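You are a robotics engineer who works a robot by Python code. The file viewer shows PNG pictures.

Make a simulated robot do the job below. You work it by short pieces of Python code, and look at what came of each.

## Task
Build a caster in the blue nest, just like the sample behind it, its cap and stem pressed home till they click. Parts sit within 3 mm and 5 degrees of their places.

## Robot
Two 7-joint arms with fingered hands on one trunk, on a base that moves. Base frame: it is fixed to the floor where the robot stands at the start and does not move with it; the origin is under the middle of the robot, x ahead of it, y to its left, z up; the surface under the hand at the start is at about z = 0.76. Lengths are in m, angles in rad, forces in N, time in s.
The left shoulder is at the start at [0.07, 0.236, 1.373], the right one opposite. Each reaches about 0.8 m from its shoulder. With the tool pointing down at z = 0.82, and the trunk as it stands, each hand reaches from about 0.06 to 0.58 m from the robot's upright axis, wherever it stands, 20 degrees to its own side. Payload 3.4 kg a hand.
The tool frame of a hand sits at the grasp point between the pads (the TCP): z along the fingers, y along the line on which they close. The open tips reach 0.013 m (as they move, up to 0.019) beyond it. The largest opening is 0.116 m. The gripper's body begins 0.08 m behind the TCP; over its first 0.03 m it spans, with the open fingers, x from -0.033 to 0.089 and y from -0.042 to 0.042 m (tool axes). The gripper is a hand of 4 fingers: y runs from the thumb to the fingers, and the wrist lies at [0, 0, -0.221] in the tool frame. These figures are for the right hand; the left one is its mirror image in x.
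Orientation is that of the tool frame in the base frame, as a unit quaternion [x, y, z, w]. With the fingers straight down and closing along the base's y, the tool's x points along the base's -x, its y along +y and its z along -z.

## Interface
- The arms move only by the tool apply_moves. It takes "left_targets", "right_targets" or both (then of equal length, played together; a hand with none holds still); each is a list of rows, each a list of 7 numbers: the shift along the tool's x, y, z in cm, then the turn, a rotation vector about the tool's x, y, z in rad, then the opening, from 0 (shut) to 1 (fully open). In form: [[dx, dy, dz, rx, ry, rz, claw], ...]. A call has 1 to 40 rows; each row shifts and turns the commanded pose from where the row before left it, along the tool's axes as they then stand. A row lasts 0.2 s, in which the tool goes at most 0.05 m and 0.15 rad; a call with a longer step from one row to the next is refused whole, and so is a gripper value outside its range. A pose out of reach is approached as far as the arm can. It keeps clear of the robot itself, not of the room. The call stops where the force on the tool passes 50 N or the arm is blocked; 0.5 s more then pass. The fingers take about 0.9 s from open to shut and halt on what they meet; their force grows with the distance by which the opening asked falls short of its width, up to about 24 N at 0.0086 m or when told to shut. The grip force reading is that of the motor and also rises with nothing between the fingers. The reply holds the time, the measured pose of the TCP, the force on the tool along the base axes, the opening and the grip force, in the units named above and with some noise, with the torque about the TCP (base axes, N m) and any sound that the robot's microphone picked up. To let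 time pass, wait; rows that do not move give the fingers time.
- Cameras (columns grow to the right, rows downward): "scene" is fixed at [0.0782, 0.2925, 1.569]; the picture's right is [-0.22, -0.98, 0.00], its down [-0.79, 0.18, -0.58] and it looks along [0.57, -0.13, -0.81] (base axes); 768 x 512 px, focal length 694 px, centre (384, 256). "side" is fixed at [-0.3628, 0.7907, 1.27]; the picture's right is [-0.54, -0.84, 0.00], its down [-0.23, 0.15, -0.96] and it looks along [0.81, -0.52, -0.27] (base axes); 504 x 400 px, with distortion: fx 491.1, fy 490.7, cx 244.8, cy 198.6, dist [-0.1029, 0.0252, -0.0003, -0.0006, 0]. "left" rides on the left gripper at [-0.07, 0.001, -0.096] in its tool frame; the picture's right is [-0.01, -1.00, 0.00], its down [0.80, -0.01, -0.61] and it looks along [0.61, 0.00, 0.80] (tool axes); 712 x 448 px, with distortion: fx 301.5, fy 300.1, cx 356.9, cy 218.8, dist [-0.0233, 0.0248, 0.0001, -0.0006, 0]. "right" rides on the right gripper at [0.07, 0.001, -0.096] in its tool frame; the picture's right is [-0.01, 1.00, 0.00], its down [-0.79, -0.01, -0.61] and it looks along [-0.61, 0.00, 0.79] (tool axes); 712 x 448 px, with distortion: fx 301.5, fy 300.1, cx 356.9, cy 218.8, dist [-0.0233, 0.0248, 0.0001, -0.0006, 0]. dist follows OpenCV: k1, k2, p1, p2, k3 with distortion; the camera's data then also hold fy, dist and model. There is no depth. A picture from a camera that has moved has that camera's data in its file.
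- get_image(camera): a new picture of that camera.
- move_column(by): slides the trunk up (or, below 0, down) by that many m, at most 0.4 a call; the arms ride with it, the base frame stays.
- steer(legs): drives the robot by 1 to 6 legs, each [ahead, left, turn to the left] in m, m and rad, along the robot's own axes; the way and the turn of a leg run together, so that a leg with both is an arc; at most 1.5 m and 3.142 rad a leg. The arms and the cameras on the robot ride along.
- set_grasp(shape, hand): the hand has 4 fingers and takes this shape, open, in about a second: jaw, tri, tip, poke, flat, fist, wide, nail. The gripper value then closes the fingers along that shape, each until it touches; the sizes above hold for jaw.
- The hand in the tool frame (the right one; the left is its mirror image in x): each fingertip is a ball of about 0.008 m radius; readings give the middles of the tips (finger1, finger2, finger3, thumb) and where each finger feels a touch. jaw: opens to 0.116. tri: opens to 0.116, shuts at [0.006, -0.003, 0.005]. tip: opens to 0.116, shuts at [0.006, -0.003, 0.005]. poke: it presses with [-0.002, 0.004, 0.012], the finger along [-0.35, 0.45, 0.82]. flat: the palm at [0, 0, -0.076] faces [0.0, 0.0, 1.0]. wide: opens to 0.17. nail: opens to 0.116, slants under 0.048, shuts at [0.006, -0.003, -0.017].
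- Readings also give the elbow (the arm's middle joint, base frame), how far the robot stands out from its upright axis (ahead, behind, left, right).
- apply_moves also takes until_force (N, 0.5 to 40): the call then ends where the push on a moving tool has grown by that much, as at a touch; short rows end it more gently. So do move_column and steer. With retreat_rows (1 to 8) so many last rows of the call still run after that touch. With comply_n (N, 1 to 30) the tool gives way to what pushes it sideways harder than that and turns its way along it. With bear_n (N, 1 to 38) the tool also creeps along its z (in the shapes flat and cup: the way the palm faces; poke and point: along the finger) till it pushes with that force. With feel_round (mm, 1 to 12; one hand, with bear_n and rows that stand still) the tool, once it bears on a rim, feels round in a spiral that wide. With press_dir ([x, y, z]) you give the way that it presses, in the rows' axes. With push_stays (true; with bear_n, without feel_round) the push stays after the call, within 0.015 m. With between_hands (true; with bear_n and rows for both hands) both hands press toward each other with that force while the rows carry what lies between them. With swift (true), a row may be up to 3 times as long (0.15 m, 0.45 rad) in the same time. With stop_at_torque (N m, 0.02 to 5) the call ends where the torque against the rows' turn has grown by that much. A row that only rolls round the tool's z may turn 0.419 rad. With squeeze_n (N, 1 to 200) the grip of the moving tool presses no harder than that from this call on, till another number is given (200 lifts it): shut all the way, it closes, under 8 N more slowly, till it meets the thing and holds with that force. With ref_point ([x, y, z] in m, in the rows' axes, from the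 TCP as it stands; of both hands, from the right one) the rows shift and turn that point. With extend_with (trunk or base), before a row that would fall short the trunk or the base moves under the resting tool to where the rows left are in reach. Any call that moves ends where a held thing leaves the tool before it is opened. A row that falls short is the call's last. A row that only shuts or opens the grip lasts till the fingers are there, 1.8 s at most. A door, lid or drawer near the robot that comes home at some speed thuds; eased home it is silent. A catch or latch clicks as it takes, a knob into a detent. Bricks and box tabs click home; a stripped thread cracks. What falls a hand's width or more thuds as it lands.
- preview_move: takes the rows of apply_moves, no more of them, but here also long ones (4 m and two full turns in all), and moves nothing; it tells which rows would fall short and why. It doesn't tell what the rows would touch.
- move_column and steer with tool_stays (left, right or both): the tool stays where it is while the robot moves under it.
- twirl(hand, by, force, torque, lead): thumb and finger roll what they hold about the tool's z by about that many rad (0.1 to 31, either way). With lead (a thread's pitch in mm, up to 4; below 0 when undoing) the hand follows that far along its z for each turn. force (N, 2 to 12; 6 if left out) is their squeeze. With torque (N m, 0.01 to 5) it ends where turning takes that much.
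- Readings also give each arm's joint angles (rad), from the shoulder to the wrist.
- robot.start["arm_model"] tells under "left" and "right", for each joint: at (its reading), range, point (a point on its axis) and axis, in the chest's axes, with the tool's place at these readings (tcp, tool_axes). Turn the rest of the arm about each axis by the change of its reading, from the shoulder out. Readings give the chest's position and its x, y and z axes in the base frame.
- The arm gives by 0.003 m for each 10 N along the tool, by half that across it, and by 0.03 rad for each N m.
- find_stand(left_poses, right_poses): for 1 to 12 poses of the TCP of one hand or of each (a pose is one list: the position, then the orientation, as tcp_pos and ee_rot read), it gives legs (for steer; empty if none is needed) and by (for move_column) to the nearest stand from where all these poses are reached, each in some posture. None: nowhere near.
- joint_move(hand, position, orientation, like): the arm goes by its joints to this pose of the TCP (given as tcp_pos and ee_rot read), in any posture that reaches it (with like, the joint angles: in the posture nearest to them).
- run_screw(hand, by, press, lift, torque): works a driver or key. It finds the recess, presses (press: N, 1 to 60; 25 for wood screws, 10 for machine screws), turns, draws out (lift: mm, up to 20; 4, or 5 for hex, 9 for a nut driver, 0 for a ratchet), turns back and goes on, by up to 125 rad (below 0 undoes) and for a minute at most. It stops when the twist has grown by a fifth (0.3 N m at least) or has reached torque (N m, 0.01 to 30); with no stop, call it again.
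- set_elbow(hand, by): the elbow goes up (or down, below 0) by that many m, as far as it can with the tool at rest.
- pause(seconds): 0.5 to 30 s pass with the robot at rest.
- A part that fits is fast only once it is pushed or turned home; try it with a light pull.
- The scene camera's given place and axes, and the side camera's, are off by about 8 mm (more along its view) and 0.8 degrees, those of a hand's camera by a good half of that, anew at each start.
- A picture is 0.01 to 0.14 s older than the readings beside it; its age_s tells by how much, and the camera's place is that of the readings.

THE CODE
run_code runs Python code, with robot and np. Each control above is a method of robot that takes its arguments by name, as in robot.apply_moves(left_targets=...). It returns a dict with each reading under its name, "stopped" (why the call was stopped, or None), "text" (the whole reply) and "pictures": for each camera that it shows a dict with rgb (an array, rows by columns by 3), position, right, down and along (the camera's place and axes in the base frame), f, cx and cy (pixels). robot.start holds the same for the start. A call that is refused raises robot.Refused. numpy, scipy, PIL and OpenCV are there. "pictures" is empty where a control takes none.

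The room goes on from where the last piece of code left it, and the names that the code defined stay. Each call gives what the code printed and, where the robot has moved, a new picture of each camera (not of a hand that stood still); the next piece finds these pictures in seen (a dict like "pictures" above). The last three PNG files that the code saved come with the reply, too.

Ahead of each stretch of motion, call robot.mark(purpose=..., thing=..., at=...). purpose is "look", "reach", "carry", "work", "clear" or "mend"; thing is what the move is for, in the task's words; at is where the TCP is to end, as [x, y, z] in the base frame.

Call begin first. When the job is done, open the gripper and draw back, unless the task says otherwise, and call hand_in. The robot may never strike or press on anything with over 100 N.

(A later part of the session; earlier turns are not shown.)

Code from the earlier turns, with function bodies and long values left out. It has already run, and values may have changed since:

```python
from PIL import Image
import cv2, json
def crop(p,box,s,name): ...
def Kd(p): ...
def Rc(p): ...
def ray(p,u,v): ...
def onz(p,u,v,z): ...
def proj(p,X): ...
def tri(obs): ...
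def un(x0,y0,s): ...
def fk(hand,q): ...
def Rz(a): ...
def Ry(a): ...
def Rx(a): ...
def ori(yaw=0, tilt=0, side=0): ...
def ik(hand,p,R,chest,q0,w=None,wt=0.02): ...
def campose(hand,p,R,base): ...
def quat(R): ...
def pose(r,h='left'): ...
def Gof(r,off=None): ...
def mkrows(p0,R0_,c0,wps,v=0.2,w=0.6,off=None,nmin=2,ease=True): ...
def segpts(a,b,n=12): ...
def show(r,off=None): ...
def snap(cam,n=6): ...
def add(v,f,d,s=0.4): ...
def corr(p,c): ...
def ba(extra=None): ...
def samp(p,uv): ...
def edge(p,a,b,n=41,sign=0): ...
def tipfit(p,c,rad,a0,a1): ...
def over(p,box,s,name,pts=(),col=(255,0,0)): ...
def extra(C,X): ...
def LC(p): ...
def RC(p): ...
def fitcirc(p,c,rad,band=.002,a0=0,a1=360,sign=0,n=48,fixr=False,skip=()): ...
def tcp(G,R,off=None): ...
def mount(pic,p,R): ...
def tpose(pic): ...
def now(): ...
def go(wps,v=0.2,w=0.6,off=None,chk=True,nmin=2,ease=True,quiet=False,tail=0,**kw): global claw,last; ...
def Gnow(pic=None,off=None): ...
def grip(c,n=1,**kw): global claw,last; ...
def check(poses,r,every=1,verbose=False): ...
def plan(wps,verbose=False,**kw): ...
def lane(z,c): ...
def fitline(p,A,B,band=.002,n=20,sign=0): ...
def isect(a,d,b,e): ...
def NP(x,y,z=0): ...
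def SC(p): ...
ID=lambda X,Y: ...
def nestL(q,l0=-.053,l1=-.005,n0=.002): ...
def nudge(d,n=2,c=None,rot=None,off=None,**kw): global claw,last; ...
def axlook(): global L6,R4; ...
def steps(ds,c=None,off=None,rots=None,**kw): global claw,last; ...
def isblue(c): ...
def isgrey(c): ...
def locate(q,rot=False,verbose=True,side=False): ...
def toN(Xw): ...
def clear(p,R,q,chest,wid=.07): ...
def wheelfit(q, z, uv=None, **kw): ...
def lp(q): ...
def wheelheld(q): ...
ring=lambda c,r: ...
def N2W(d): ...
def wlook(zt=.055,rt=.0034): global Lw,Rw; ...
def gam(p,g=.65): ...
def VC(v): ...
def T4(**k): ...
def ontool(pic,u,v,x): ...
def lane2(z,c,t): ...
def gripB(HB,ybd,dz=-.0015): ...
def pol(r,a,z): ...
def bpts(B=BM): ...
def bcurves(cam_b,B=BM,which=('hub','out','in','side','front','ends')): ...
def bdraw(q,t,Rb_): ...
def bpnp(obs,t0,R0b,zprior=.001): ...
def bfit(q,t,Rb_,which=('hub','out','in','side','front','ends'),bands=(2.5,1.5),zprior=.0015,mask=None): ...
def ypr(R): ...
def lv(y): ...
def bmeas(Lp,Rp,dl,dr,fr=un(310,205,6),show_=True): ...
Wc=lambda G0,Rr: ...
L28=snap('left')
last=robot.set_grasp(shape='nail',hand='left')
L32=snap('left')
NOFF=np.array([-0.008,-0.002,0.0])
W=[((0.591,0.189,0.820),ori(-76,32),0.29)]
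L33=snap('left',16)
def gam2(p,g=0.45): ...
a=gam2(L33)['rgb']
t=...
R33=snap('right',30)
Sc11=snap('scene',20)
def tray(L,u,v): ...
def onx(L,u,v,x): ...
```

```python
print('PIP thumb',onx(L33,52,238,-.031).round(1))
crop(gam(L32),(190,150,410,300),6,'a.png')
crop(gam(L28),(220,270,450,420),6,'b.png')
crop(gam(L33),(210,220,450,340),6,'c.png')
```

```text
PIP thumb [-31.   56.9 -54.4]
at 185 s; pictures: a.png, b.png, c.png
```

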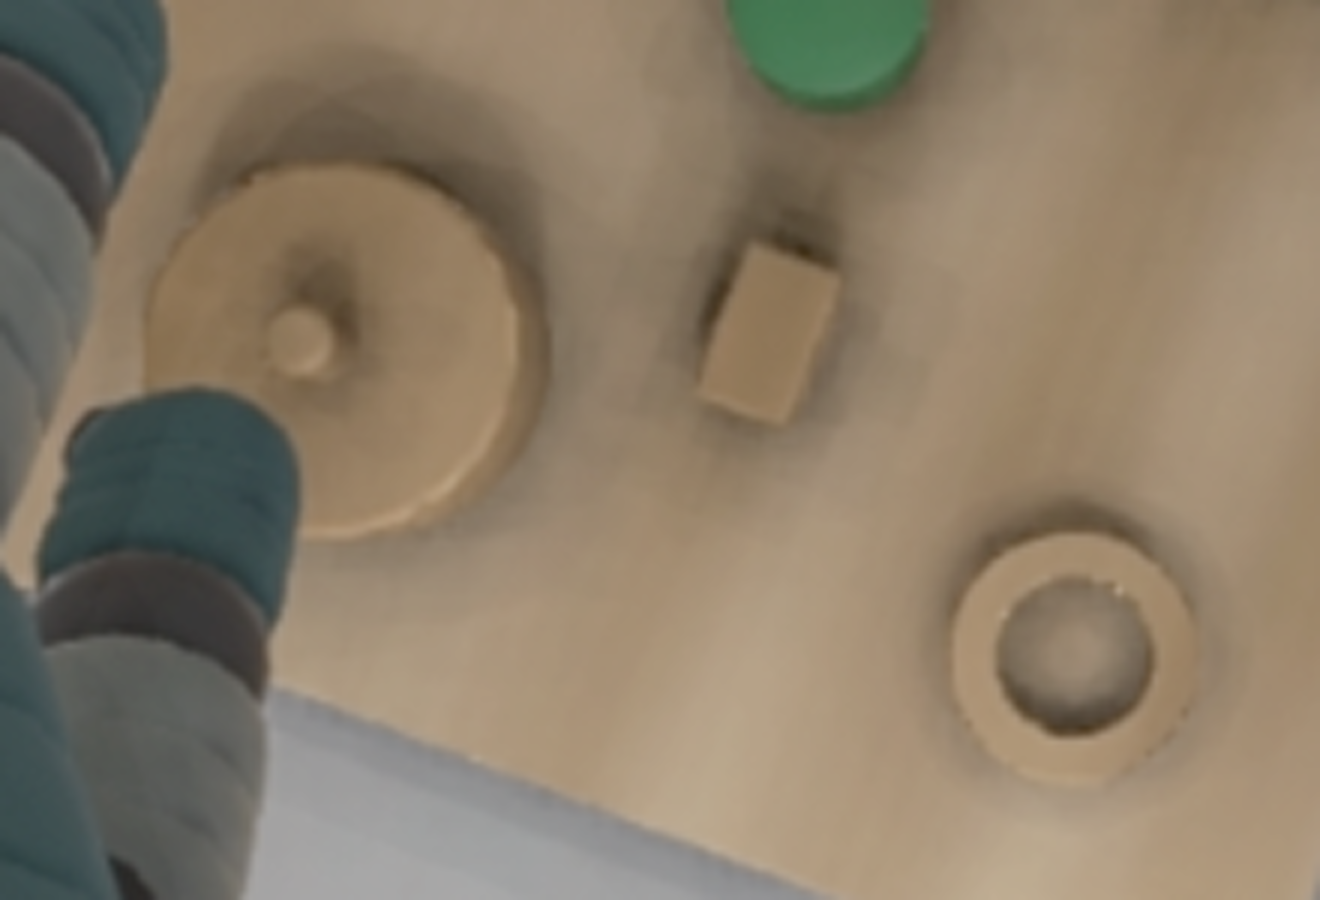

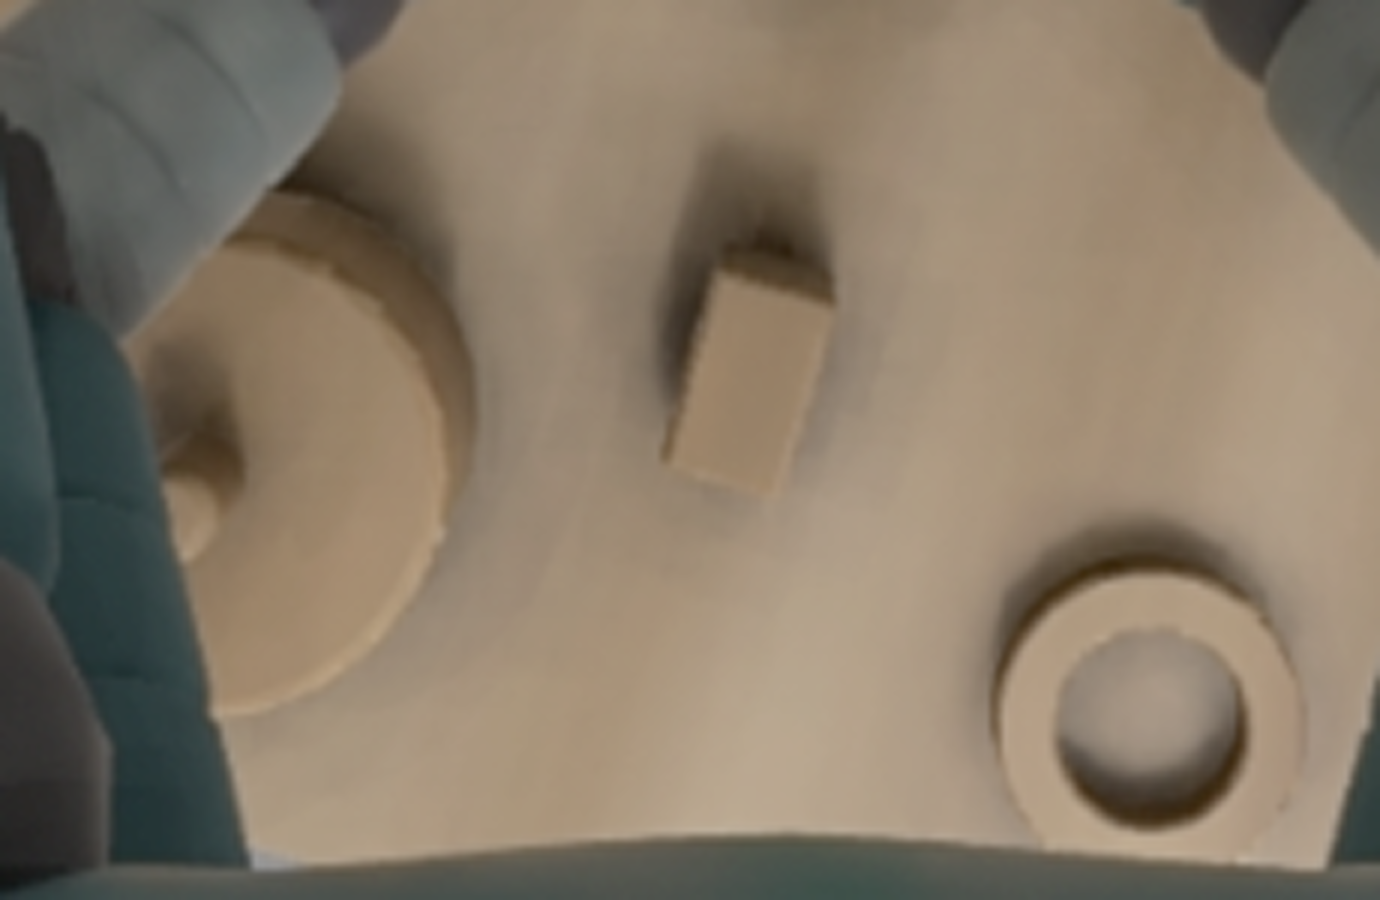

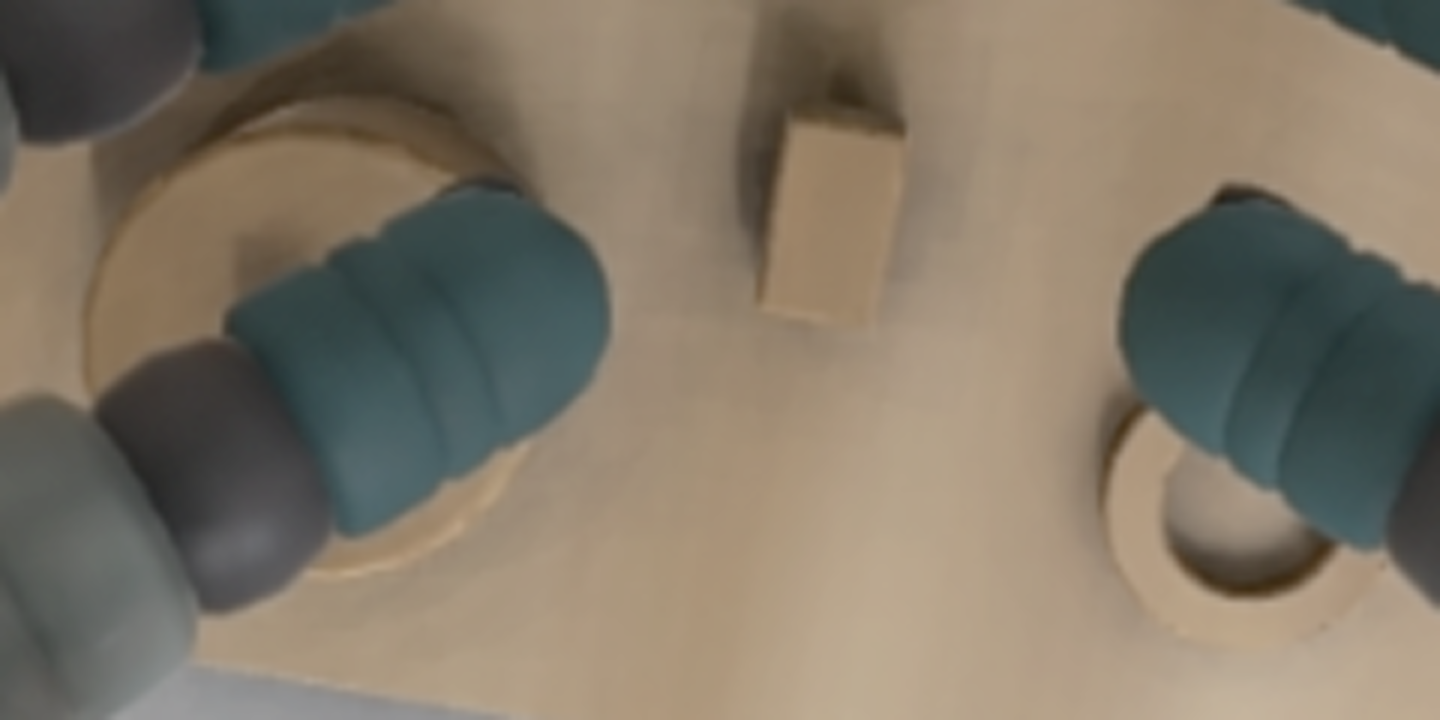

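```python
def U(x0,y0,s,u,v): return (x0+(u+.5)/s-.5,y0+(v+.5)/s-.5)
a,b,c_,rr=LC(L32),LC(L28),LC(L33),RC(R33)
peg=tri([(a,*U(190,150,6,300,343)),(b,*U(220,270,6,178,517)),(rr,*U(260,330,8,527,450))]); print('peg',peg)
blk=tri([(a,*U(190,150,6,752,243)),(b,*U(220,270,6,720,268)),(c_,*U(210,220,6,788,120))]); print('block',blk)
for z in (.776,.780,.784):
    print(z,[ (lambda c:(c[0].round(4).tolist(),round(c[1]*1000,2)))(fitcirc(L,(*peg[0][:2],z),0.02,band=.003,a0=140,a1=260,fixr=False)) for L in (a,b)])
print('board corner',tri([(a,*U(300,95,8,1420,120)),(c_,*U(400,80,10,1272,128)),(rr,*U(260,330,8,810,88))]))
print('pin tip',tri([(a,*U(300,95,8,728,160)),(c_,*U(400,80,10,228,510))]))
print('collar',tri([(a,*U(300,95,8,947,237)),(c_,*U(400,80,10,612,572))]))
print('rear support corner',tri([(a,*U(300,95,8,1000,408)),(c_,*U(400,80,10,725,838))]),tri([(a,*U(300,95,8,1052,425)),(c_,*U(400,80,10,822,858))]),tri([(a,*U(300,95,8,1090,158)),(c_,*U(400,80,10,820,392))]))
print('front support corner',tri([(a,*U(300,95,8,686,268)),(c_,*U(400,80,10,188,703))]),tri([(a,*U(300,95,8,738,288)),(c_,*U(400,80,10,286,718))]))
print('rear support foot',tri([(a,*U(300,95,8,955,470)),(c_,*U(400,80,10,592,858))]))
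```

```text
peg (array([0.6269, 0.2429, 0.7941]), [1.7, 0.1, 1.8])
block (array([0.5924, 0.2147, 0.7775]), [0.6, 0.9, 0.7])
0.776 [([0.6296, 0.2441, 0.776], np.float64(20.92)), ([0.6329, 0.2437, 0.776], np.float64(25.96))]
0.78 [([0.6281, 0.2439, 0.78], np.float64(20.49)), ([0.6277, 0.2455, 0.78], np.float64(19.76))]
0.784 [([0.6266, 0.2436, 0.784], np.float64(20.08)), ([0.627, 0.2436, 0.784], np.float64(19.24))]
board corner (array([0.5157, 0.1142, 0.77  ]), [0.4, 0.4, 0.6])
pin tip (array([0.5675, 0.1526, 0.7901]), [0.1, 0.1])
collar (array([0.5493, 0.151 , 0.7908]), [0.2, 0.2])
rear support corner (array([0.54  , 0.1613, 0.7895]), [0.1, 0.1]) (array([0.536 , 0.1614, 0.7912]), [0.2, 0.2]) (array([0.5418, 0.1402, 0.79  ]), [0.1, 0.1])
front support corner (array([0.5668, 0.1617, 0.7898]), [0.0, 0.0]) (array([0.5624, 0.1615, 0.7903]), [0.2, 0.2])
rear support foot (array([0.5398, 0.1606, 0.7702]), [0.1, 0.1])
at 185 s; pictures: none, as the robot has not moved
```

```python
def dcyl(X,c,r,z1,z0=0.76): 
    return np.hypot(np.maximum(np.linalg.norm(X[:,:2]-c,axis=1)-r,0),np.maximum(X[:,2]-z1,0))
def dbox(X,lo,hi): return np.linalg.norm(np.maximum(np.maximum(np.array(lo)-X,X-np.array(hi)),0),axis=1)
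def dxcyl(X,x0,x1,r,y=0.1508,z=0.7905,yaw=.085):
    yy=y+(X[:,0]-.5493)*yaw
    return np.hypot(np.maximum(np.hypot(X[:,1]-yy,X[:,2]-z)-r,0),np.maximum(np.maximum(x0-X[:,0],X[:,0]-x1),0))
def fingers(h,shape='nail',hfar=None):
    out=[]
    for x in(-.019,.019):
        hh=h if (x>0 or hfar is None) else hfar
        for s in(-1,1):
            ch=[(hh,-.017,.008),(hh+.014,-.0305,.0085),(hh+.033,-.054,.011),(.025,-.09,.013)] if shape=='nail' else [(hh,.005,.008),(hh+.009,-.010,.0085),(hh+.025,-.036,.011),(.025,-.085,.013)]
            for A,B in zip(ch[:-1],ch[1:]):
                for u in np.linspace(0,1,6):
                    y,z,r=np.array(A)*(1-u)+np.array(B)*u; out.append((x,s*y,z,r))
    return np.array(out)
def fclear(p,R,F):
    X=p+F[:,:3]@R.T; r=F[:,3]
    d=dict(stand=dcyl(X,(0.627,0.2435),.02,.784),peg=dcyl(X,(0.627,0.2435),.0035,.795),block=dbox(X,(.587,.214,.76),(.598,.232,.778)),
      stem=np.minimum.reduce([dxcyl(X,.526,.548,.0055),dxcyl(X,.548,.5506,.0085),dxcyl(X,.55,.568,.004)]),
      sup=np.minimum(dbox(X,(.5355,.140,.76),(.5415,.1615,.7905)),dbox(X,(.562,.142,.76),(.5678,.162,.7905))))
    return {k:round(float((v-r).min()*1000),1) for k,v in d.items()}
NOFF=np.array([0.019,0,-0.017]); CP=np.array([0.5961,0.1864,0.779])
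qj=np.array(last['left_joint angles']); ch=np.array(last['chest position'])
for t in (41,48,55):
  for yaw in (-85,-76,-66,-56,-46):
    R=ori(yaw,t); p=CP-R@NOFF; qq,e=ik('left',p,R,ch,qj,wt=0.01)
    print(t,yaw,fclear(p,R,fingers(.023)),'q4 %.2f err %.3f'%(qq[3],e),np.round(clear(p,R,qq,ch)[:2],3))
```

```text
41 -85 {'stand': 14.1, 'peg': 17.5, 'block': 24.7, 'stem': 4.4, 'sup': 7.6} q4 0.20 err 0.021 [0.045 0.071]
41 -76 {'stand': 8.3, 'peg': 12.5, 'block': 22.1, 'stem': 6.9, 'sup': 10.2} q4 0.63 err 0.000 [0.044 0.079]
41 -66 {'stand': 4.0, 'peg': 6.3, 'block': 18.1, 'stem': 9.6, 'sup': 7.8} q4 0.86 err 0.000 [0.043 0.083]
41 -56 {'stand': 0.9, 'peg': 0.3, 'block': 14.0, 'stem': 5.6, 'sup': 2.7} q4 1.02 err 0.000 [0.046 0.09 ]
41 -46 {'stand': 0.1, 'peg': -0.0, 'block': 9.6, 'stem': -1.3, 'sup': -3.4} q4 1.15 err 0.000 [0.051 0.097]
48 -85 {'stand': 10.9, 'peg': 11.5, 'block': 24.5, 'stem': 7.7, 'sup': 10.4} q4 0.20 err 0.078 [0.045 0.084]
48 -76 {'stand': 5.5, 'peg': 7.2, 'block': 21.9, 'stem': 9.3, 'sup': 11.8} q4 0.53 err 0.000 [0.044 0.095]
48 -66 {'stand': 1.4, 'peg': 1.9, 'block': 17.9, 'stem': 11.4, 'sup': 8.1} q4 0.83 err 0.000 [0.043 0.1  ]
48 -56 {'stand': -1.0, 'peg': -3.3, 'block': 13.5, 'stem': 6.6, 'sup': 3.5} q4 1.02 err 0.000 [0.044 0.108]
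48 -46 {'stand': -1.6, 'peg': -1.4, 'block': 9.0, 'stem': -0.8, 'sup': -2.6} q4 1.16 err 0.000 [0.049 0.117]
55 -85 {'stand': 7.7, 'peg': 5.5, 'block': 24.3, 'stem': 11.2, 'sup': 12.9} q4 0.20 err 0.147 [0.045 0.098]
55 -76 {'stand': 2.3, 'peg': 1.9, 'block': 21.7, 'stem': 12.0, 'sup': 11.8} q4 0.24 err 0.003 [0.044 0.109]
55 -66 {'stand': -1.1, 'peg': -2.4, 'block': 17.5, 'stem': 13.2, 'sup': 8.3} q4 0.76 err 0.000 [0.042 0.119]
55 -56 {'stand': -3.0, 'peg': -6.6, 'block': 13.1, 'stem': 7.6, 'sup': 4.0} q4 0.99 err 0.000 [0.043 0.128]
55 -46 {'stand': -3.3, 'peg': -1.8, 'block': 8.6, 'stem': 0.1, 'sup': -1.8} q4 1.15 err 0.000 [0.048 0.139]
at 185 s; pictures: none, as the robot has not moved
```

```python
Rn=ori(-76,46)
W=[((0.5955,0.1868,0.815),ori(-76,42),0.28),((0.5961,0.1864,0.792),Rn,0.28)]
go(W,v=.1,off=NOFF)
L34=snap('left'); q=LC(L34)
c,r_,res,pts=fitcirc(q,(0.5961,0.1864,0.7785),0.011,band=.003); G=Gnow(L34,NOFF); print(c.round(4),r_,res,'G',G.round(4),'d',((c-G)*1000).round(1))
over(gam(L34),(236,180,476,370),5,'a.png',list(pts)+list(proj(q,[G,[G[0],G[1],.7785]])))
```

```text
min clearance post 0.043 shelf 0.025 ikerr 0.0000 maxq4 0.95 end q [ 0.83  0.39 -0.75  0.67  1.64 -1.15  0.04] elbow [0.275 0.322 1.046]
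t 186.8 stop None G [0.5984 0.1894 0.7906] rpy [-45.88   0.19 -76.07] F [0.7, 0.0, -0.1] M [-0.02, 0.0, 0.05] w 0.0329 gf 0.0 elbow [0.2715, 0.325, 1.0427]
   tips [[-0.0194, 0.0231, -0.0172], [0.0191, 0.0242, -0.0162], [0.0192, -0.0253, -0.0175], [-0.0184, -0.0254, -0.0176]] q [0.815, 0.41, -0.738, 0.709, 1.628, -1.145, 0.052] chest [0.0019, 0.0012, 1.2053]
   >> left joints allow a turn about the tool's z of: [2.967, -2.967]
[0.5965 0.1866 0.7785] 0.010971539455106172 0.07587323290613249 G [0.5965 0.1878 0.792 ] d [  0.1  -1.1 -13.5]
at 187 s; pictures: scene, left, side, a.png
```

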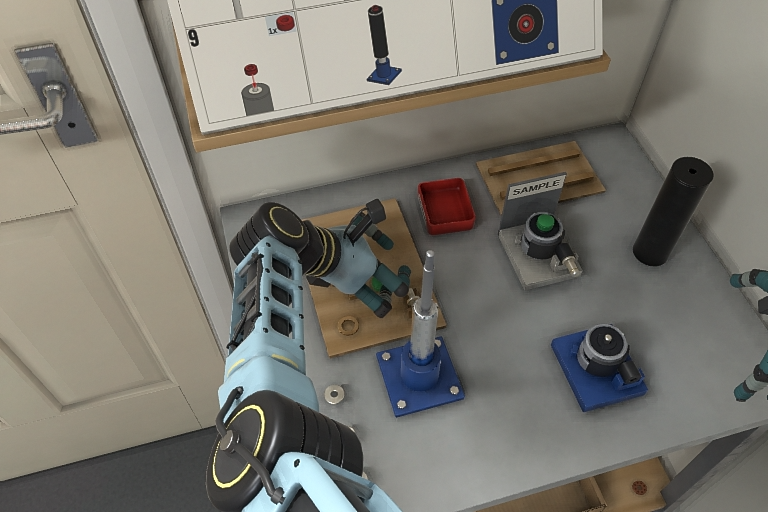

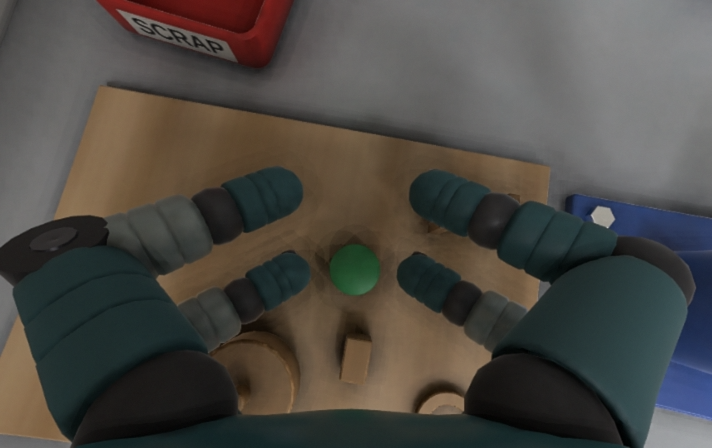

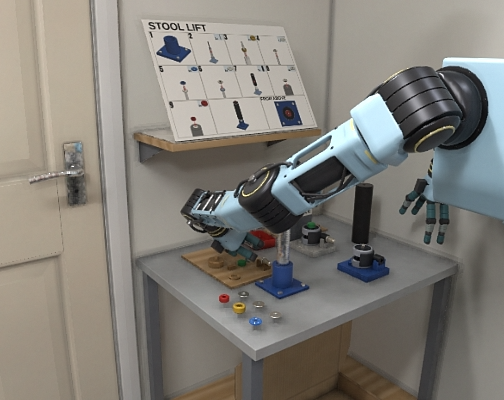

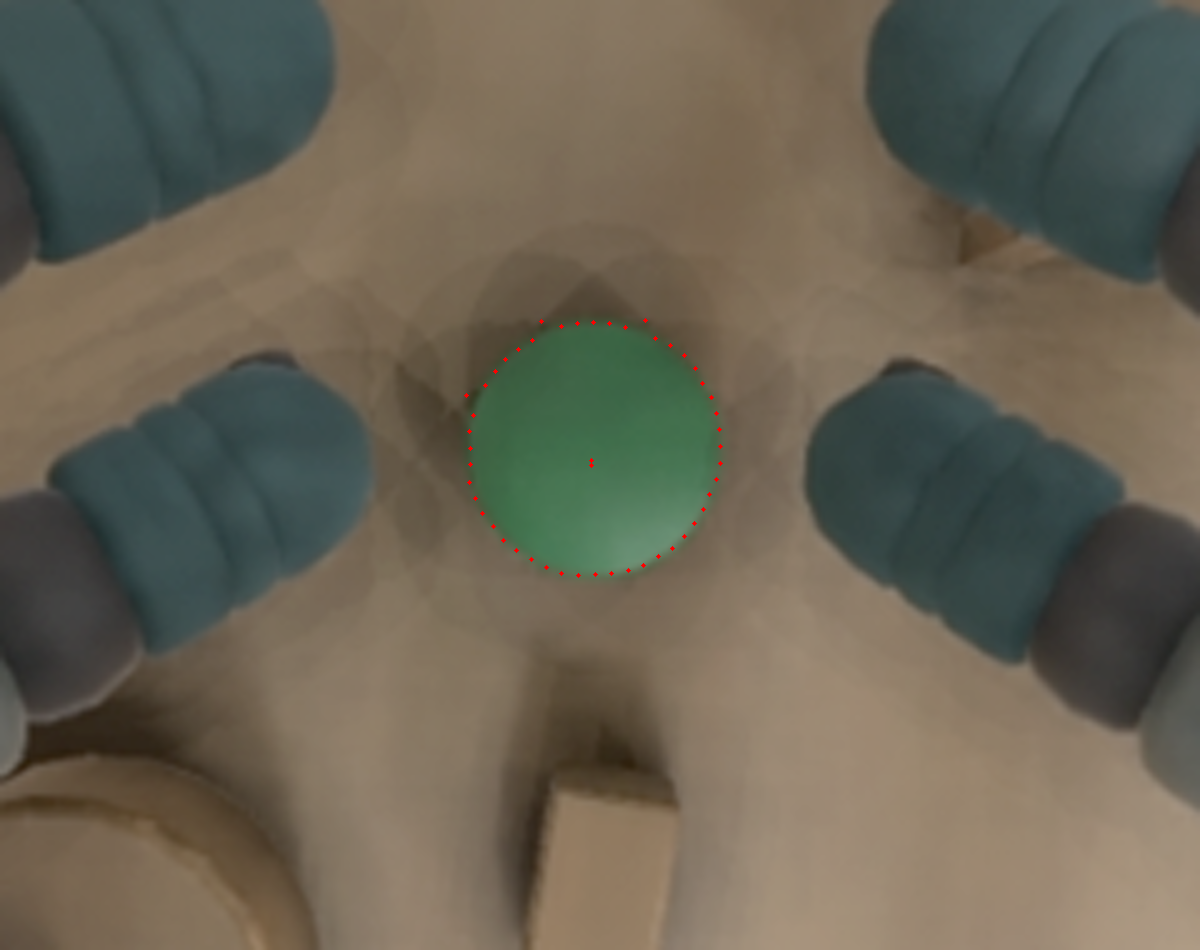

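```python
steps([(0,-0.0008,-0.006),(0,0,-0.004),(0,0,-0.002),(0,0,-0.0015),(0,0,-0.0015),(0,0,-0.001)],c=0.25,off=NOFF,until_force=4)
L35=snap('left'); q=LC(L35)
c,r_,res,pts=fitcirc(q,(0.5965,0.1866,0.7785),0.011,band=.002); G=Gnow(L35,NOFF); print(c.round(4),r_,res,'G',G.round(4),'d',((c-G)*1000).round(1))
over(gam(L35),(276,205,436,335),7,'a.png',list(pts)+list(proj(q,[G])))
```

```text
t 188.8 stop stopped in row 6 (left hand): the force on the tool changed by as much as was asked; the commanded pose now lies on the row's line, as far along as the tool got G [0.5969 0.1878 0.7763] rpy [-45.74   0.21 -76.07] F [-0.6, -0.2, 2.1] M [0.07, 0.03, -0.01] w 0.0294 gf 0.1 elbow [0.2761, 0.3164, 1.0427]
   tips [[-0.0192, 0.022, -0.018], [0.0198, 0.022, -0.0175], [0.0188, -0.0213, -0.0172], [-0.0192, -0.0219, -0.0181]] q [0.831, 0.365, -0.731, 0.609, 1.628, -1.138, -0.012] chest [0.0016, 0.0011, 1.2052]
   >> left_touch: [-, [0.0222, 0.0211, -0.0074], [0.0238, -0.0213, -0.0081], -]
   >> left joints allow a turn about the tool's z of: [2.967, -2.967]
   >> stopped in row 6 (left hand): the force on the tool changed by as much as was asked; the commanded pose now lies on the row's line, as far along as the tool got
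   asked [  0.   -0.8 -16. ] true [  0.78  -0.04 -13.89] turn [0.18 0.01 0.09] now [0.5972 0.1877 0.7781]
[0.5972 0.1873 0.7785] 0.011004549529822036 0.07244430285841535 G [0.5972 0.1877 0.7781] d [-0.  -0.4  0.4]
at 189 s; pictures: scene, left, side, a.png
```

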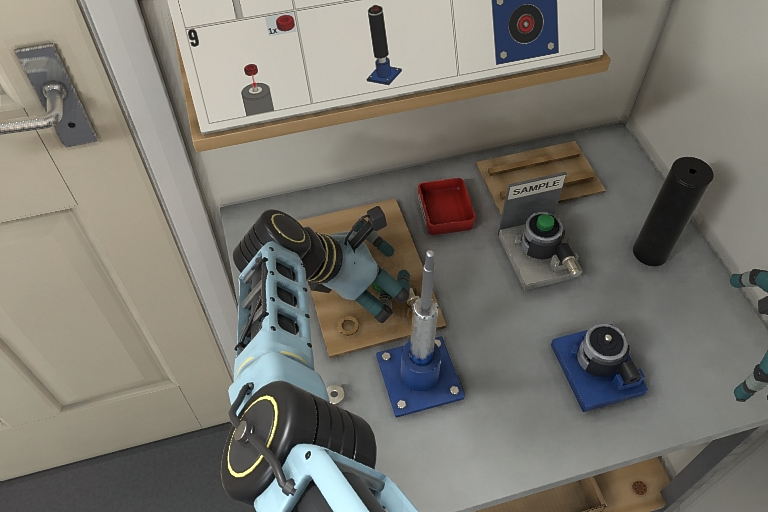

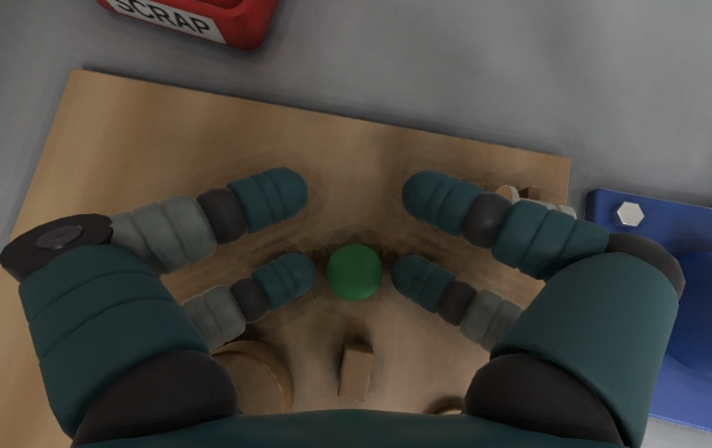

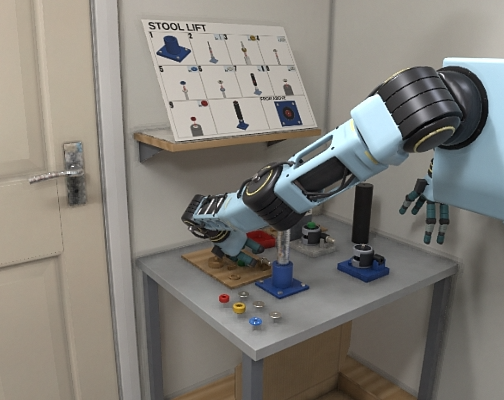

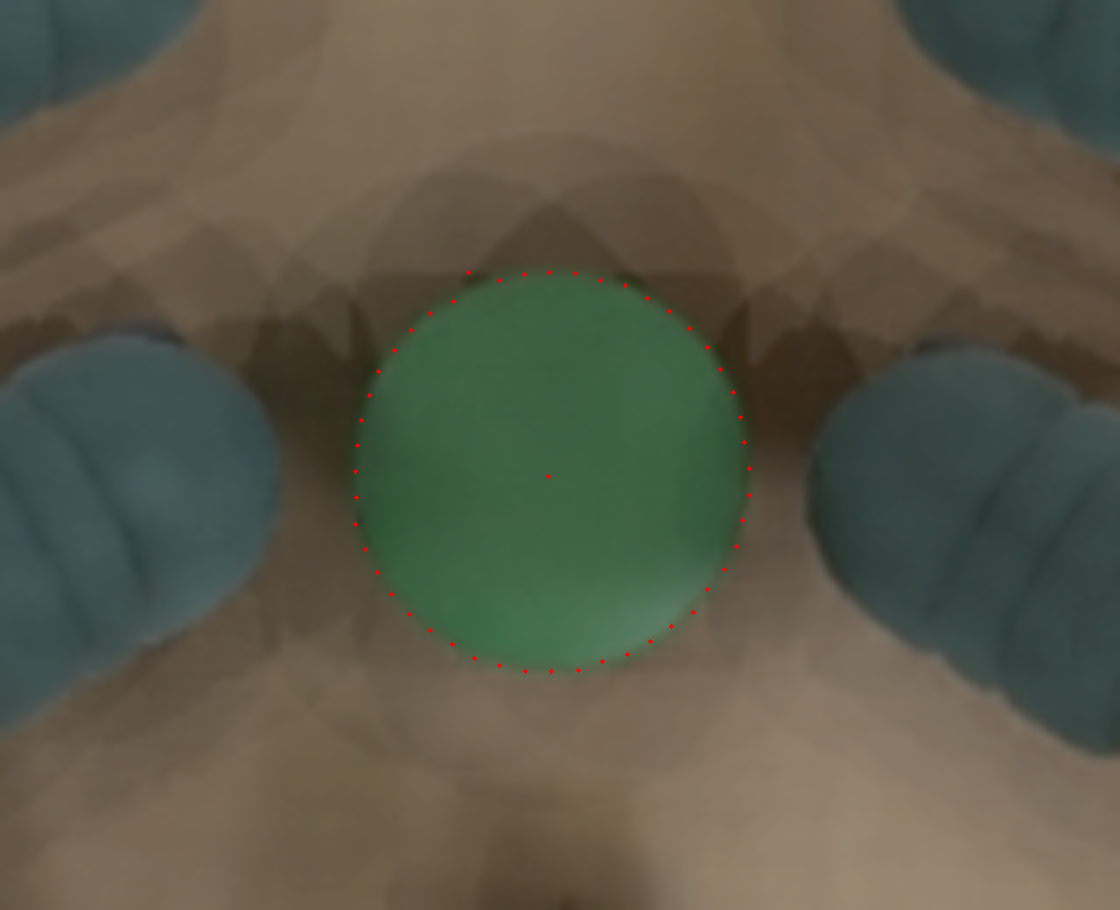

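```python
p,R=now(); dn=(R.T@np.array([0,0,-1.])).round(4).tolist()
grip(0,n=2,squeeze_n=5,bear_n=3,press_dir=dn)
def capm(L,z=None,verbose=True):
    q=LC(L); G=Gnow(L,NOFF); p,R=tpose(L); yaw=np.degrees(np.arctan2(R[1,1],R[0,1]))
    c,r_,res,pts=fitcirc(q,G,0.011,band=.0025,n=60,skip=((yaw-38,yaw+38),(yaw+142,yaw+218)))
    f=np.array([np.sin(np.radians(yaw)),-np.cos(np.radians(yaw)),0]); l=np.array([np.cos(np.radians(yaw)),np.sin(np.radians(yaw)),0])
    h=q['position'][2]-G[2]
    if verbose: print('cap fwd %.2f left %.2f r %.2f -> dz %.2f res %.2f'%((c-G)@f*1000,(c-G)@l*1000,r_*1000,(h-h*.011/r_)*1000,res),'G',G.round(4))
    return c,r_,pts
L36=snap('left',10); c,r_,pts=capm(L36); over(gam(L36),(276,205,436,335),7,'a.png',pts)
```

```text
t 194.2 stop None G [0.6008 0.1736 0.7613] rpy [-45.7    0.18 -76.  ] F [-0.8, 0.1, 3.2] M [0.08, 0.02, 0.02] w 0.0045 gf 5.1 elbow [0.2805, 0.3163, 1.0442]
   tips [[-0.0181, 0.0067, -0.018], [0.0186, 0.017, -0.0177], [0.02, -0.0171, -0.0178], [-0.0198, -0.0059, -0.0174]] q [0.833, 0.361, -0.731, 0.6, 1.628, -1.138, -0.016] chest [0.0013, 0.0011, 1.2053]
   >> left_touch: [-, [0.0193, 0.0105, -0.0151], [0.0205, -0.0115, -0.0151], -]
   >> left joints allow a turn about the tool's z of: [2.967, -2.967]
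cap fwd 0.53 left 0.07 r 11.09 -> dz 0.93 res 0.05 G [0.5966 0.1882 0.7762]
at 194 s; pictures: scene, left, side, a.png
```

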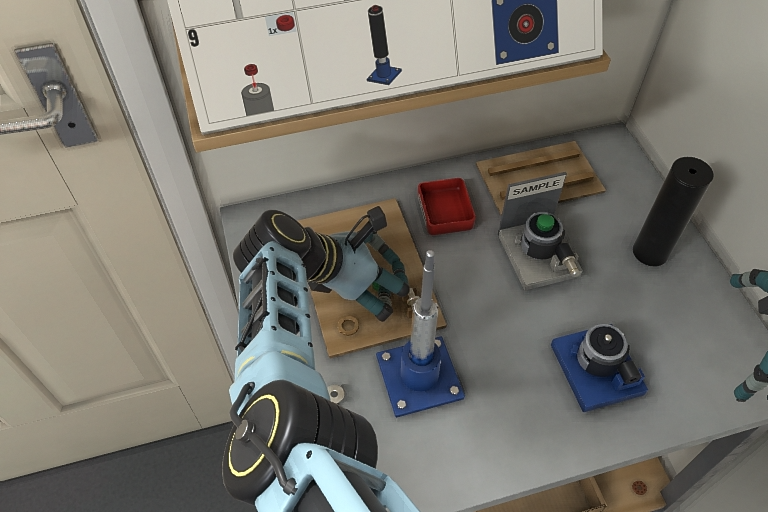

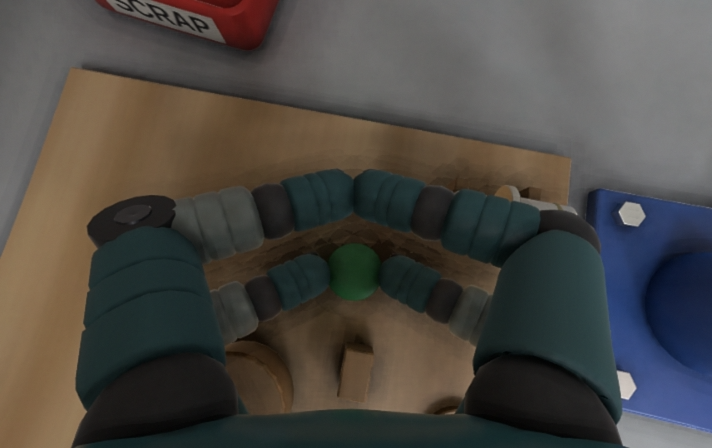

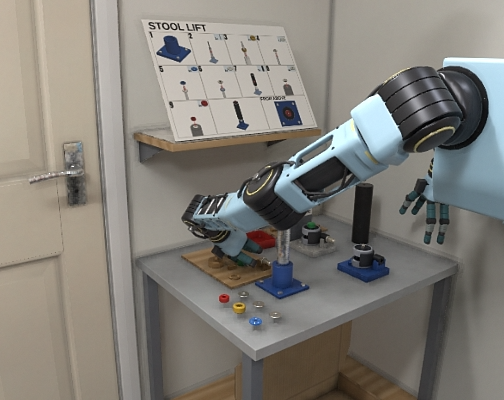

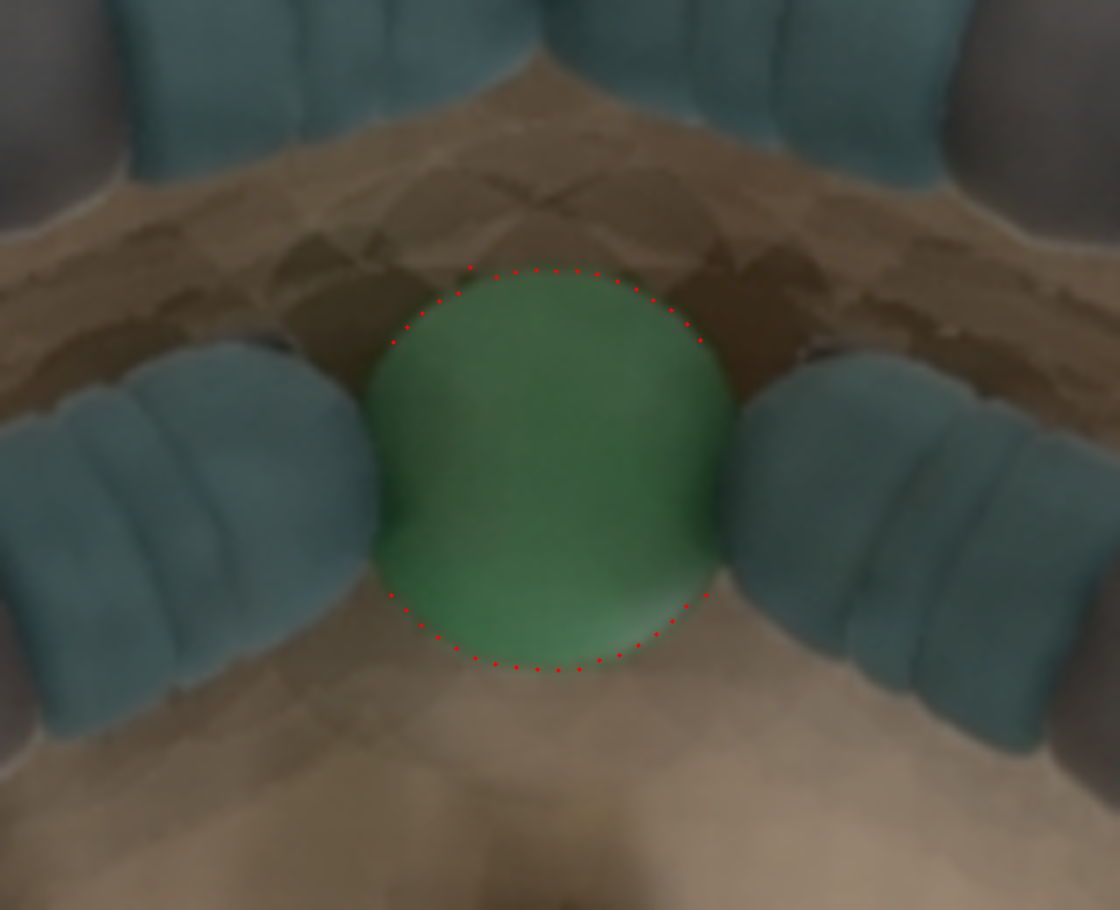

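```python
robot.mark(purpose='carry',thing='cap',at=tcp((0.424,-0.058,0.85),ori(-30,46),NOFF))
steps([(0,0,.003),(0,0,.004),(0,0,.004),(0,0,0),(0,0,0)],off=NOFF)
L37=snap('left',10); c,r_,pts=capm(L37); over(gam(L37),(276,205,436,335),7,'a.png',pts)
R37=snap('right',20); crop(gam2(R37,.7),(295,335,365,395),14,'b.png')
```

```text
t 195.2 stop None G [0.5971 0.1881 0.7871] rpy [-45.74   0.21 -76.07] F [0.7, 0.0, -0.6] M [-0.01, -0.01, 0.0] w 0.0043 gf 4.8 elbow [0.2723, 0.3231, 1.0448]
   tips [[-0.0181, 0.0067, -0.018], [0.0187, 0.0152, -0.0181], [0.02, -0.0171, -0.0178], [-0.0198, -0.0059, -0.0174]] q [0.815, 0.396, -0.731, 0.688, 1.62, -1.143, 0.04] chest [0.002, 0.0011, 1.2053]
   >> left_touch: [-, [0.0184, 0.0102, -0.0173], [0.0189, -0.0111, -0.0172], -]
   >> left joints allow a turn about the tool's z of: [2.967, -2.967]
   asked [ 0.  0. 11.] true [ 0.61 -1.48 11.88] turn [-0.24 -0.05 -0.14] now [0.5972 0.1867 0.7881]
cap fwd 0.71 left -0.16 r 11.14 -> dz 1.52 res 0.06 G [0.5972 0.1867 0.7881]
at 195 s; pictures: scene, left, side, a.png, b.png
```

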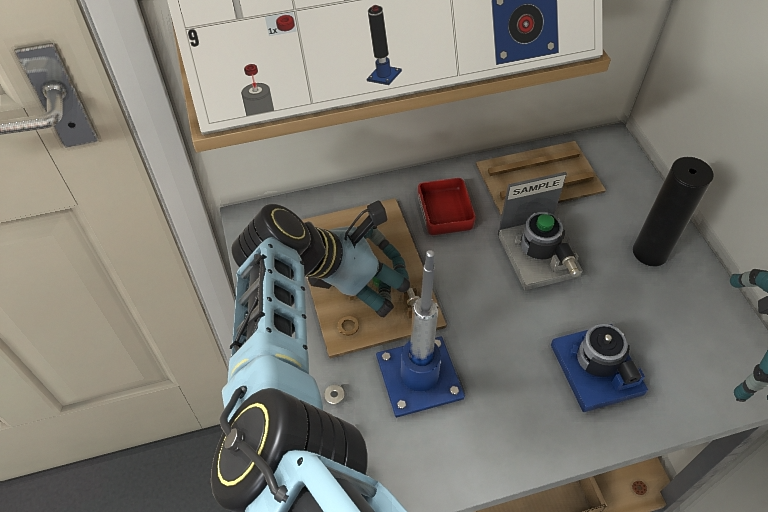

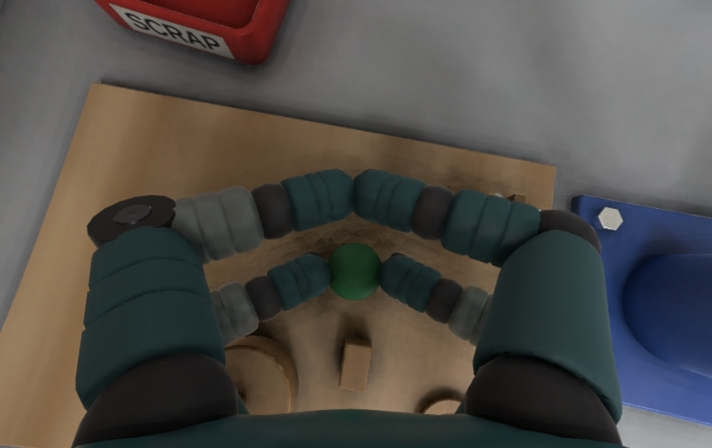

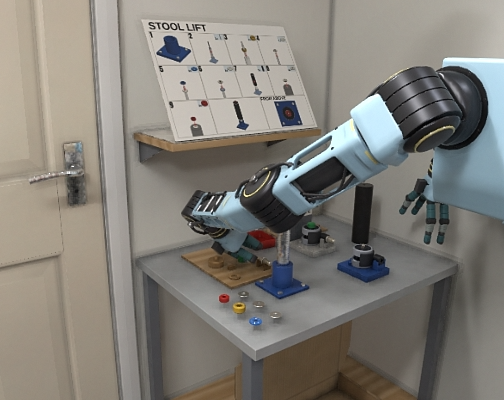

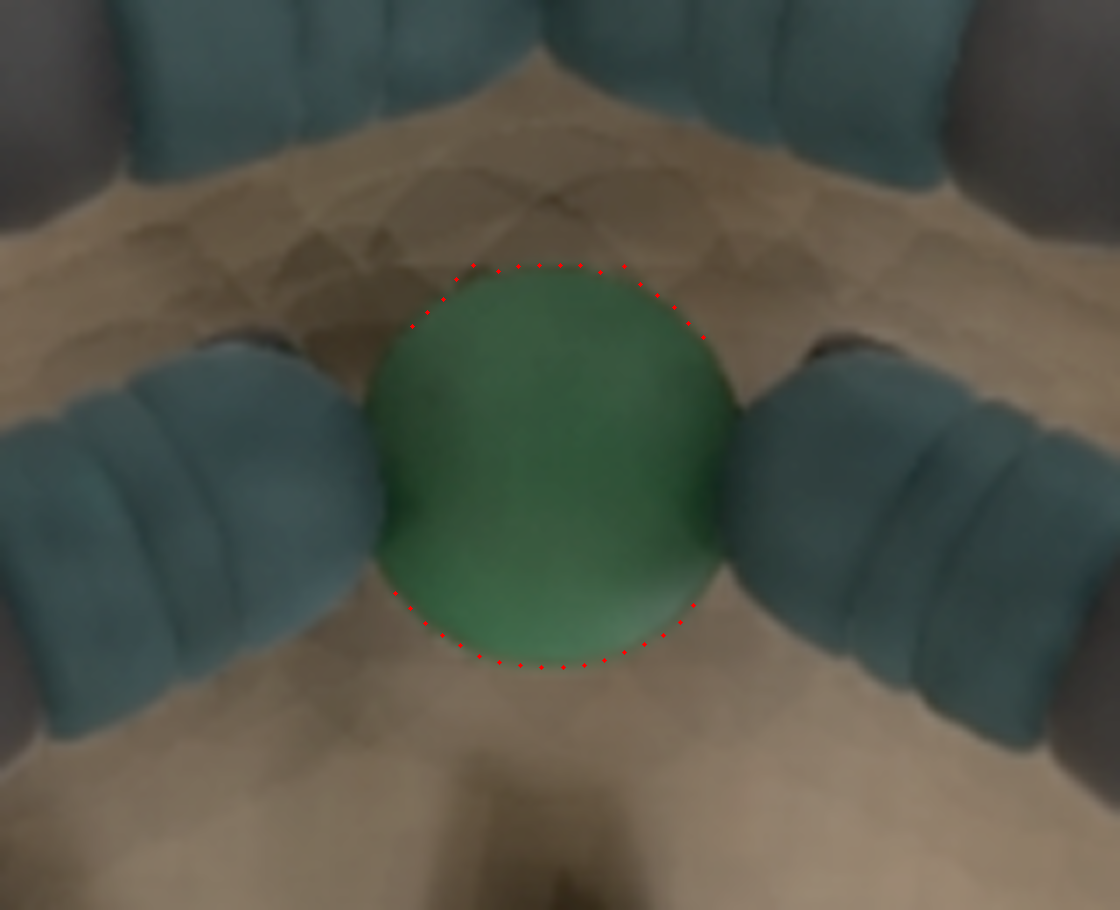

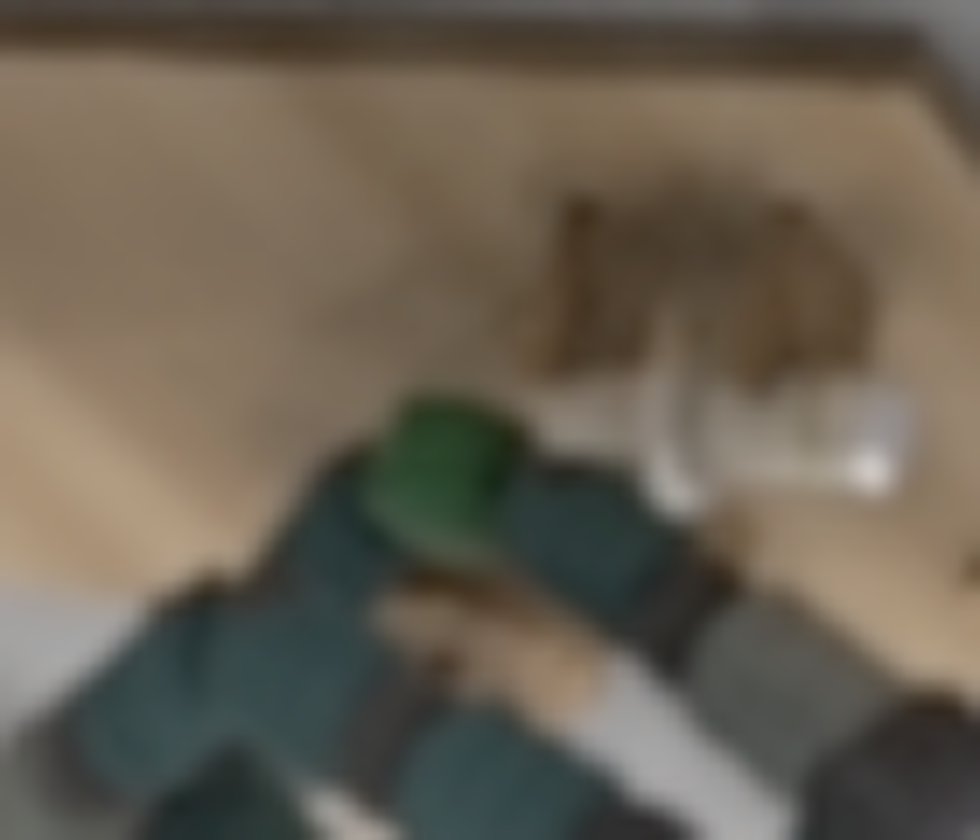

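```python
last=robot.pause(seconds=2); show(last,NOFF)
L38=snap('left',10); c,r_,pts=capm(L38)
Rcn=ori(-30,46)
W=[((0.5965,0.188,0.808),Rn,0),((0.556,0.232,0.84),ori(-66,46),0),((0.505,0.287,0.858),ori(-52,46),0)]+lane2(0.866,0,46)+[((0.385,-0.005,0.87),ori(-42,46),0),((0.4235,-0.0575,0.862),Rcn,0)]
plan(W,v=.17,off=NOFF,verbose=True)
```

```text
t 197.2 stop None G [0.5969 0.1884 0.787 ] rpy [-45.88   0.19 -76.07] F [-0.5, 0.6, -0.3] M [0.0, 0.04, 0.0] w 0.0043 gf 4.9 elbow [0.2723, 0.3231, 1.0448]
   tips [[-0.0181, 0.0067, -0.018], [0.0187, 0.0152, -0.0181], [0.02, -0.0171, -0.0178], [-0.0198, -0.0059, -0.0174]] q [0.815, 0.396, -0.731, 0.688, 1.621, -1.143, 0.038] chest [0.0019, 0.0012, 1.2053]
   >> left_touch: [-, [0.018, 0.0095, -0.0167], [0.0193, -0.011, -0.0168], -]
cap fwd 0.71 left -0.17 r 11.14 -> dz 1.55 res 0.06 G [0.597  0.187  0.7881]
25 rows
[0.601 0.172 0.779] post 0.045 [ 0.83  0.39 -0.73  0.67  1.62 -1.15  0.04] [0.275 0.322 1.046]
[0.6   0.173 0.794] post 0.045 [ 0.82  0.43 -0.73  0.76  1.62 -1.17  0.1 ] [0.271 0.333 1.046]
[0.59  0.185 0.809] post 0.038 [ 0.74  0.54 -0.72  0.97  1.61 -1.14  0.23] [0.251 0.36  1.041]
[0.569 0.21  0.822] post 0.034 [ 0.62  0.69 -0.67  1.22  1.61 -1.07  0.39] [0.216 0.397 1.038]
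[0.551 0.234 0.831] post 0.032 [ 0.51  0.82 -0.63  1.4   1.62 -0.99  0.52] [0.186 0.424 1.044]
[0.534 0.26  0.839] post 0.041 [ 0.39  0.95 -0.58  1.54  1.63 -0.89  0.63] [0.157 0.449 1.056]
[0.513 0.276 0.844] post 0.047 [ 0.27  1.07 -0.54  1.67  1.64 -0.79  0.73] [0.132 0.468 1.073]
[0.485 0.283 0.847] post 0.043 [ 0.13  1.21 -0.5   1.81  1.66 -0.65  0.82] [0.108 0.487 1.101]
[0.453 0.287 0.85 ] post 0.048 [-0.01  1.4  -0.5   1.95  1.72 -0.46  0.88] [0.094 0.503 1.145]
[0.426 0.289 0.851] post 0.060 [-0.07  1.57 -0.56  2.05  1.84 -0.28  0.84] [0.092 0.509 1.188]
[0.4   0.278 0.851] post 0.070 [-0.04  1.64 -0.66  2.11  2.04 -0.22  0.62] [0.091 0.51  1.207]
[0.375 0.252 0.851] post 0.067 [-0.03  1.64 -0.68  2.16  2.1  -0.28  0.47] [0.091 0.51  1.206]
[0.356 0.221 0.851] post 0.044 [-0.03  1.58 -0.67  2.21  1.94 -0.36  0.53] [0.091 0.509 1.191]
[0.35  0.193 0.851] post 0.033 [ 0.    1.5  -0.68  2.25  1.67 -0.41  0.76] [0.091 0.507 1.168]
[0.349 0.164 0.851] post 0.031 [ 0.02  1.39 -0.69  2.29  1.38 -0.47  1.02] [0.092 0.502 1.14 ]
[0.348 0.133 0.851] post 0.029 [ 0.03  1.26 -0.69  2.32  1.13 -0.57  1.23] [0.094 0.491 1.106]
[0.347 0.102 0.851] post 0.039 [ 0.04  1.11 -0.7   2.33  0.94 -0.68  1.37] [0.096 0.473 1.07 ]
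[0.347 0.073 0.851] post 0.053 [ 0.05  0.97 -0.74  2.34  0.78 -0.79  1.47] [0.099 0.451 1.037]
[0.355 0.045 0.852] post 0.065 [ 0.06  0.82 -0.77  2.32  0.6  -0.9   1.59] [0.102 0.421 1.006]
[0.371 0.019 0.854] post 0.076 [ 0.08  0.64 -0.8   2.28  0.41 -1.01  1.71] [0.107 0.383 0.977]
[ 0.39  -0.006  0.855] post 0.091 [ 0.1   0.47 -0.83  2.21  0.23 -1.1   1.81] [0.114 0.342 0.956]
[ 0.407 -0.03   0.855] post 0.109 [ 0.13  0.33 -0.87  2.12  0.09 -1.16  1.9 ] [0.121 0.304 0.945]
[ 0.423 -0.05   0.851] post 0.125 [ 0.15  0.22 -0.89  2.01 -0.02 -1.18  1.97] [0.129 0.273 0.94 ]
[ 0.433 -0.061  0.848] post 0.135 [ 0.17  0.15 -0.9   1.94 -0.08 -1.19  2.01] [0.134 0.255 0.939]
[ 0.437 -0.065  0.847] post 0.139 [ 0.18  0.13 -0.9   1.92 -0.1  -1.19  2.02] [0.136 0.249 0.939]
min clearance post 0.029 shelf 0.050 ikerr 0.0002 maxq4 2.34 end q [ 0.18  0.13 -0.9   1.92 -0.1  -1.19  2.02] elbow [0.136 0.249 0.939]
every row is in reach
left fingertips at the last pose, as now bent (base frame): [[0.45, -0.064, 0.889], [0.431, -0.043, 0.862], [0.415, -0.071, 0.862], [0.443, -0.075, 0.889]]
at 197 s; pictures: scene, side
```

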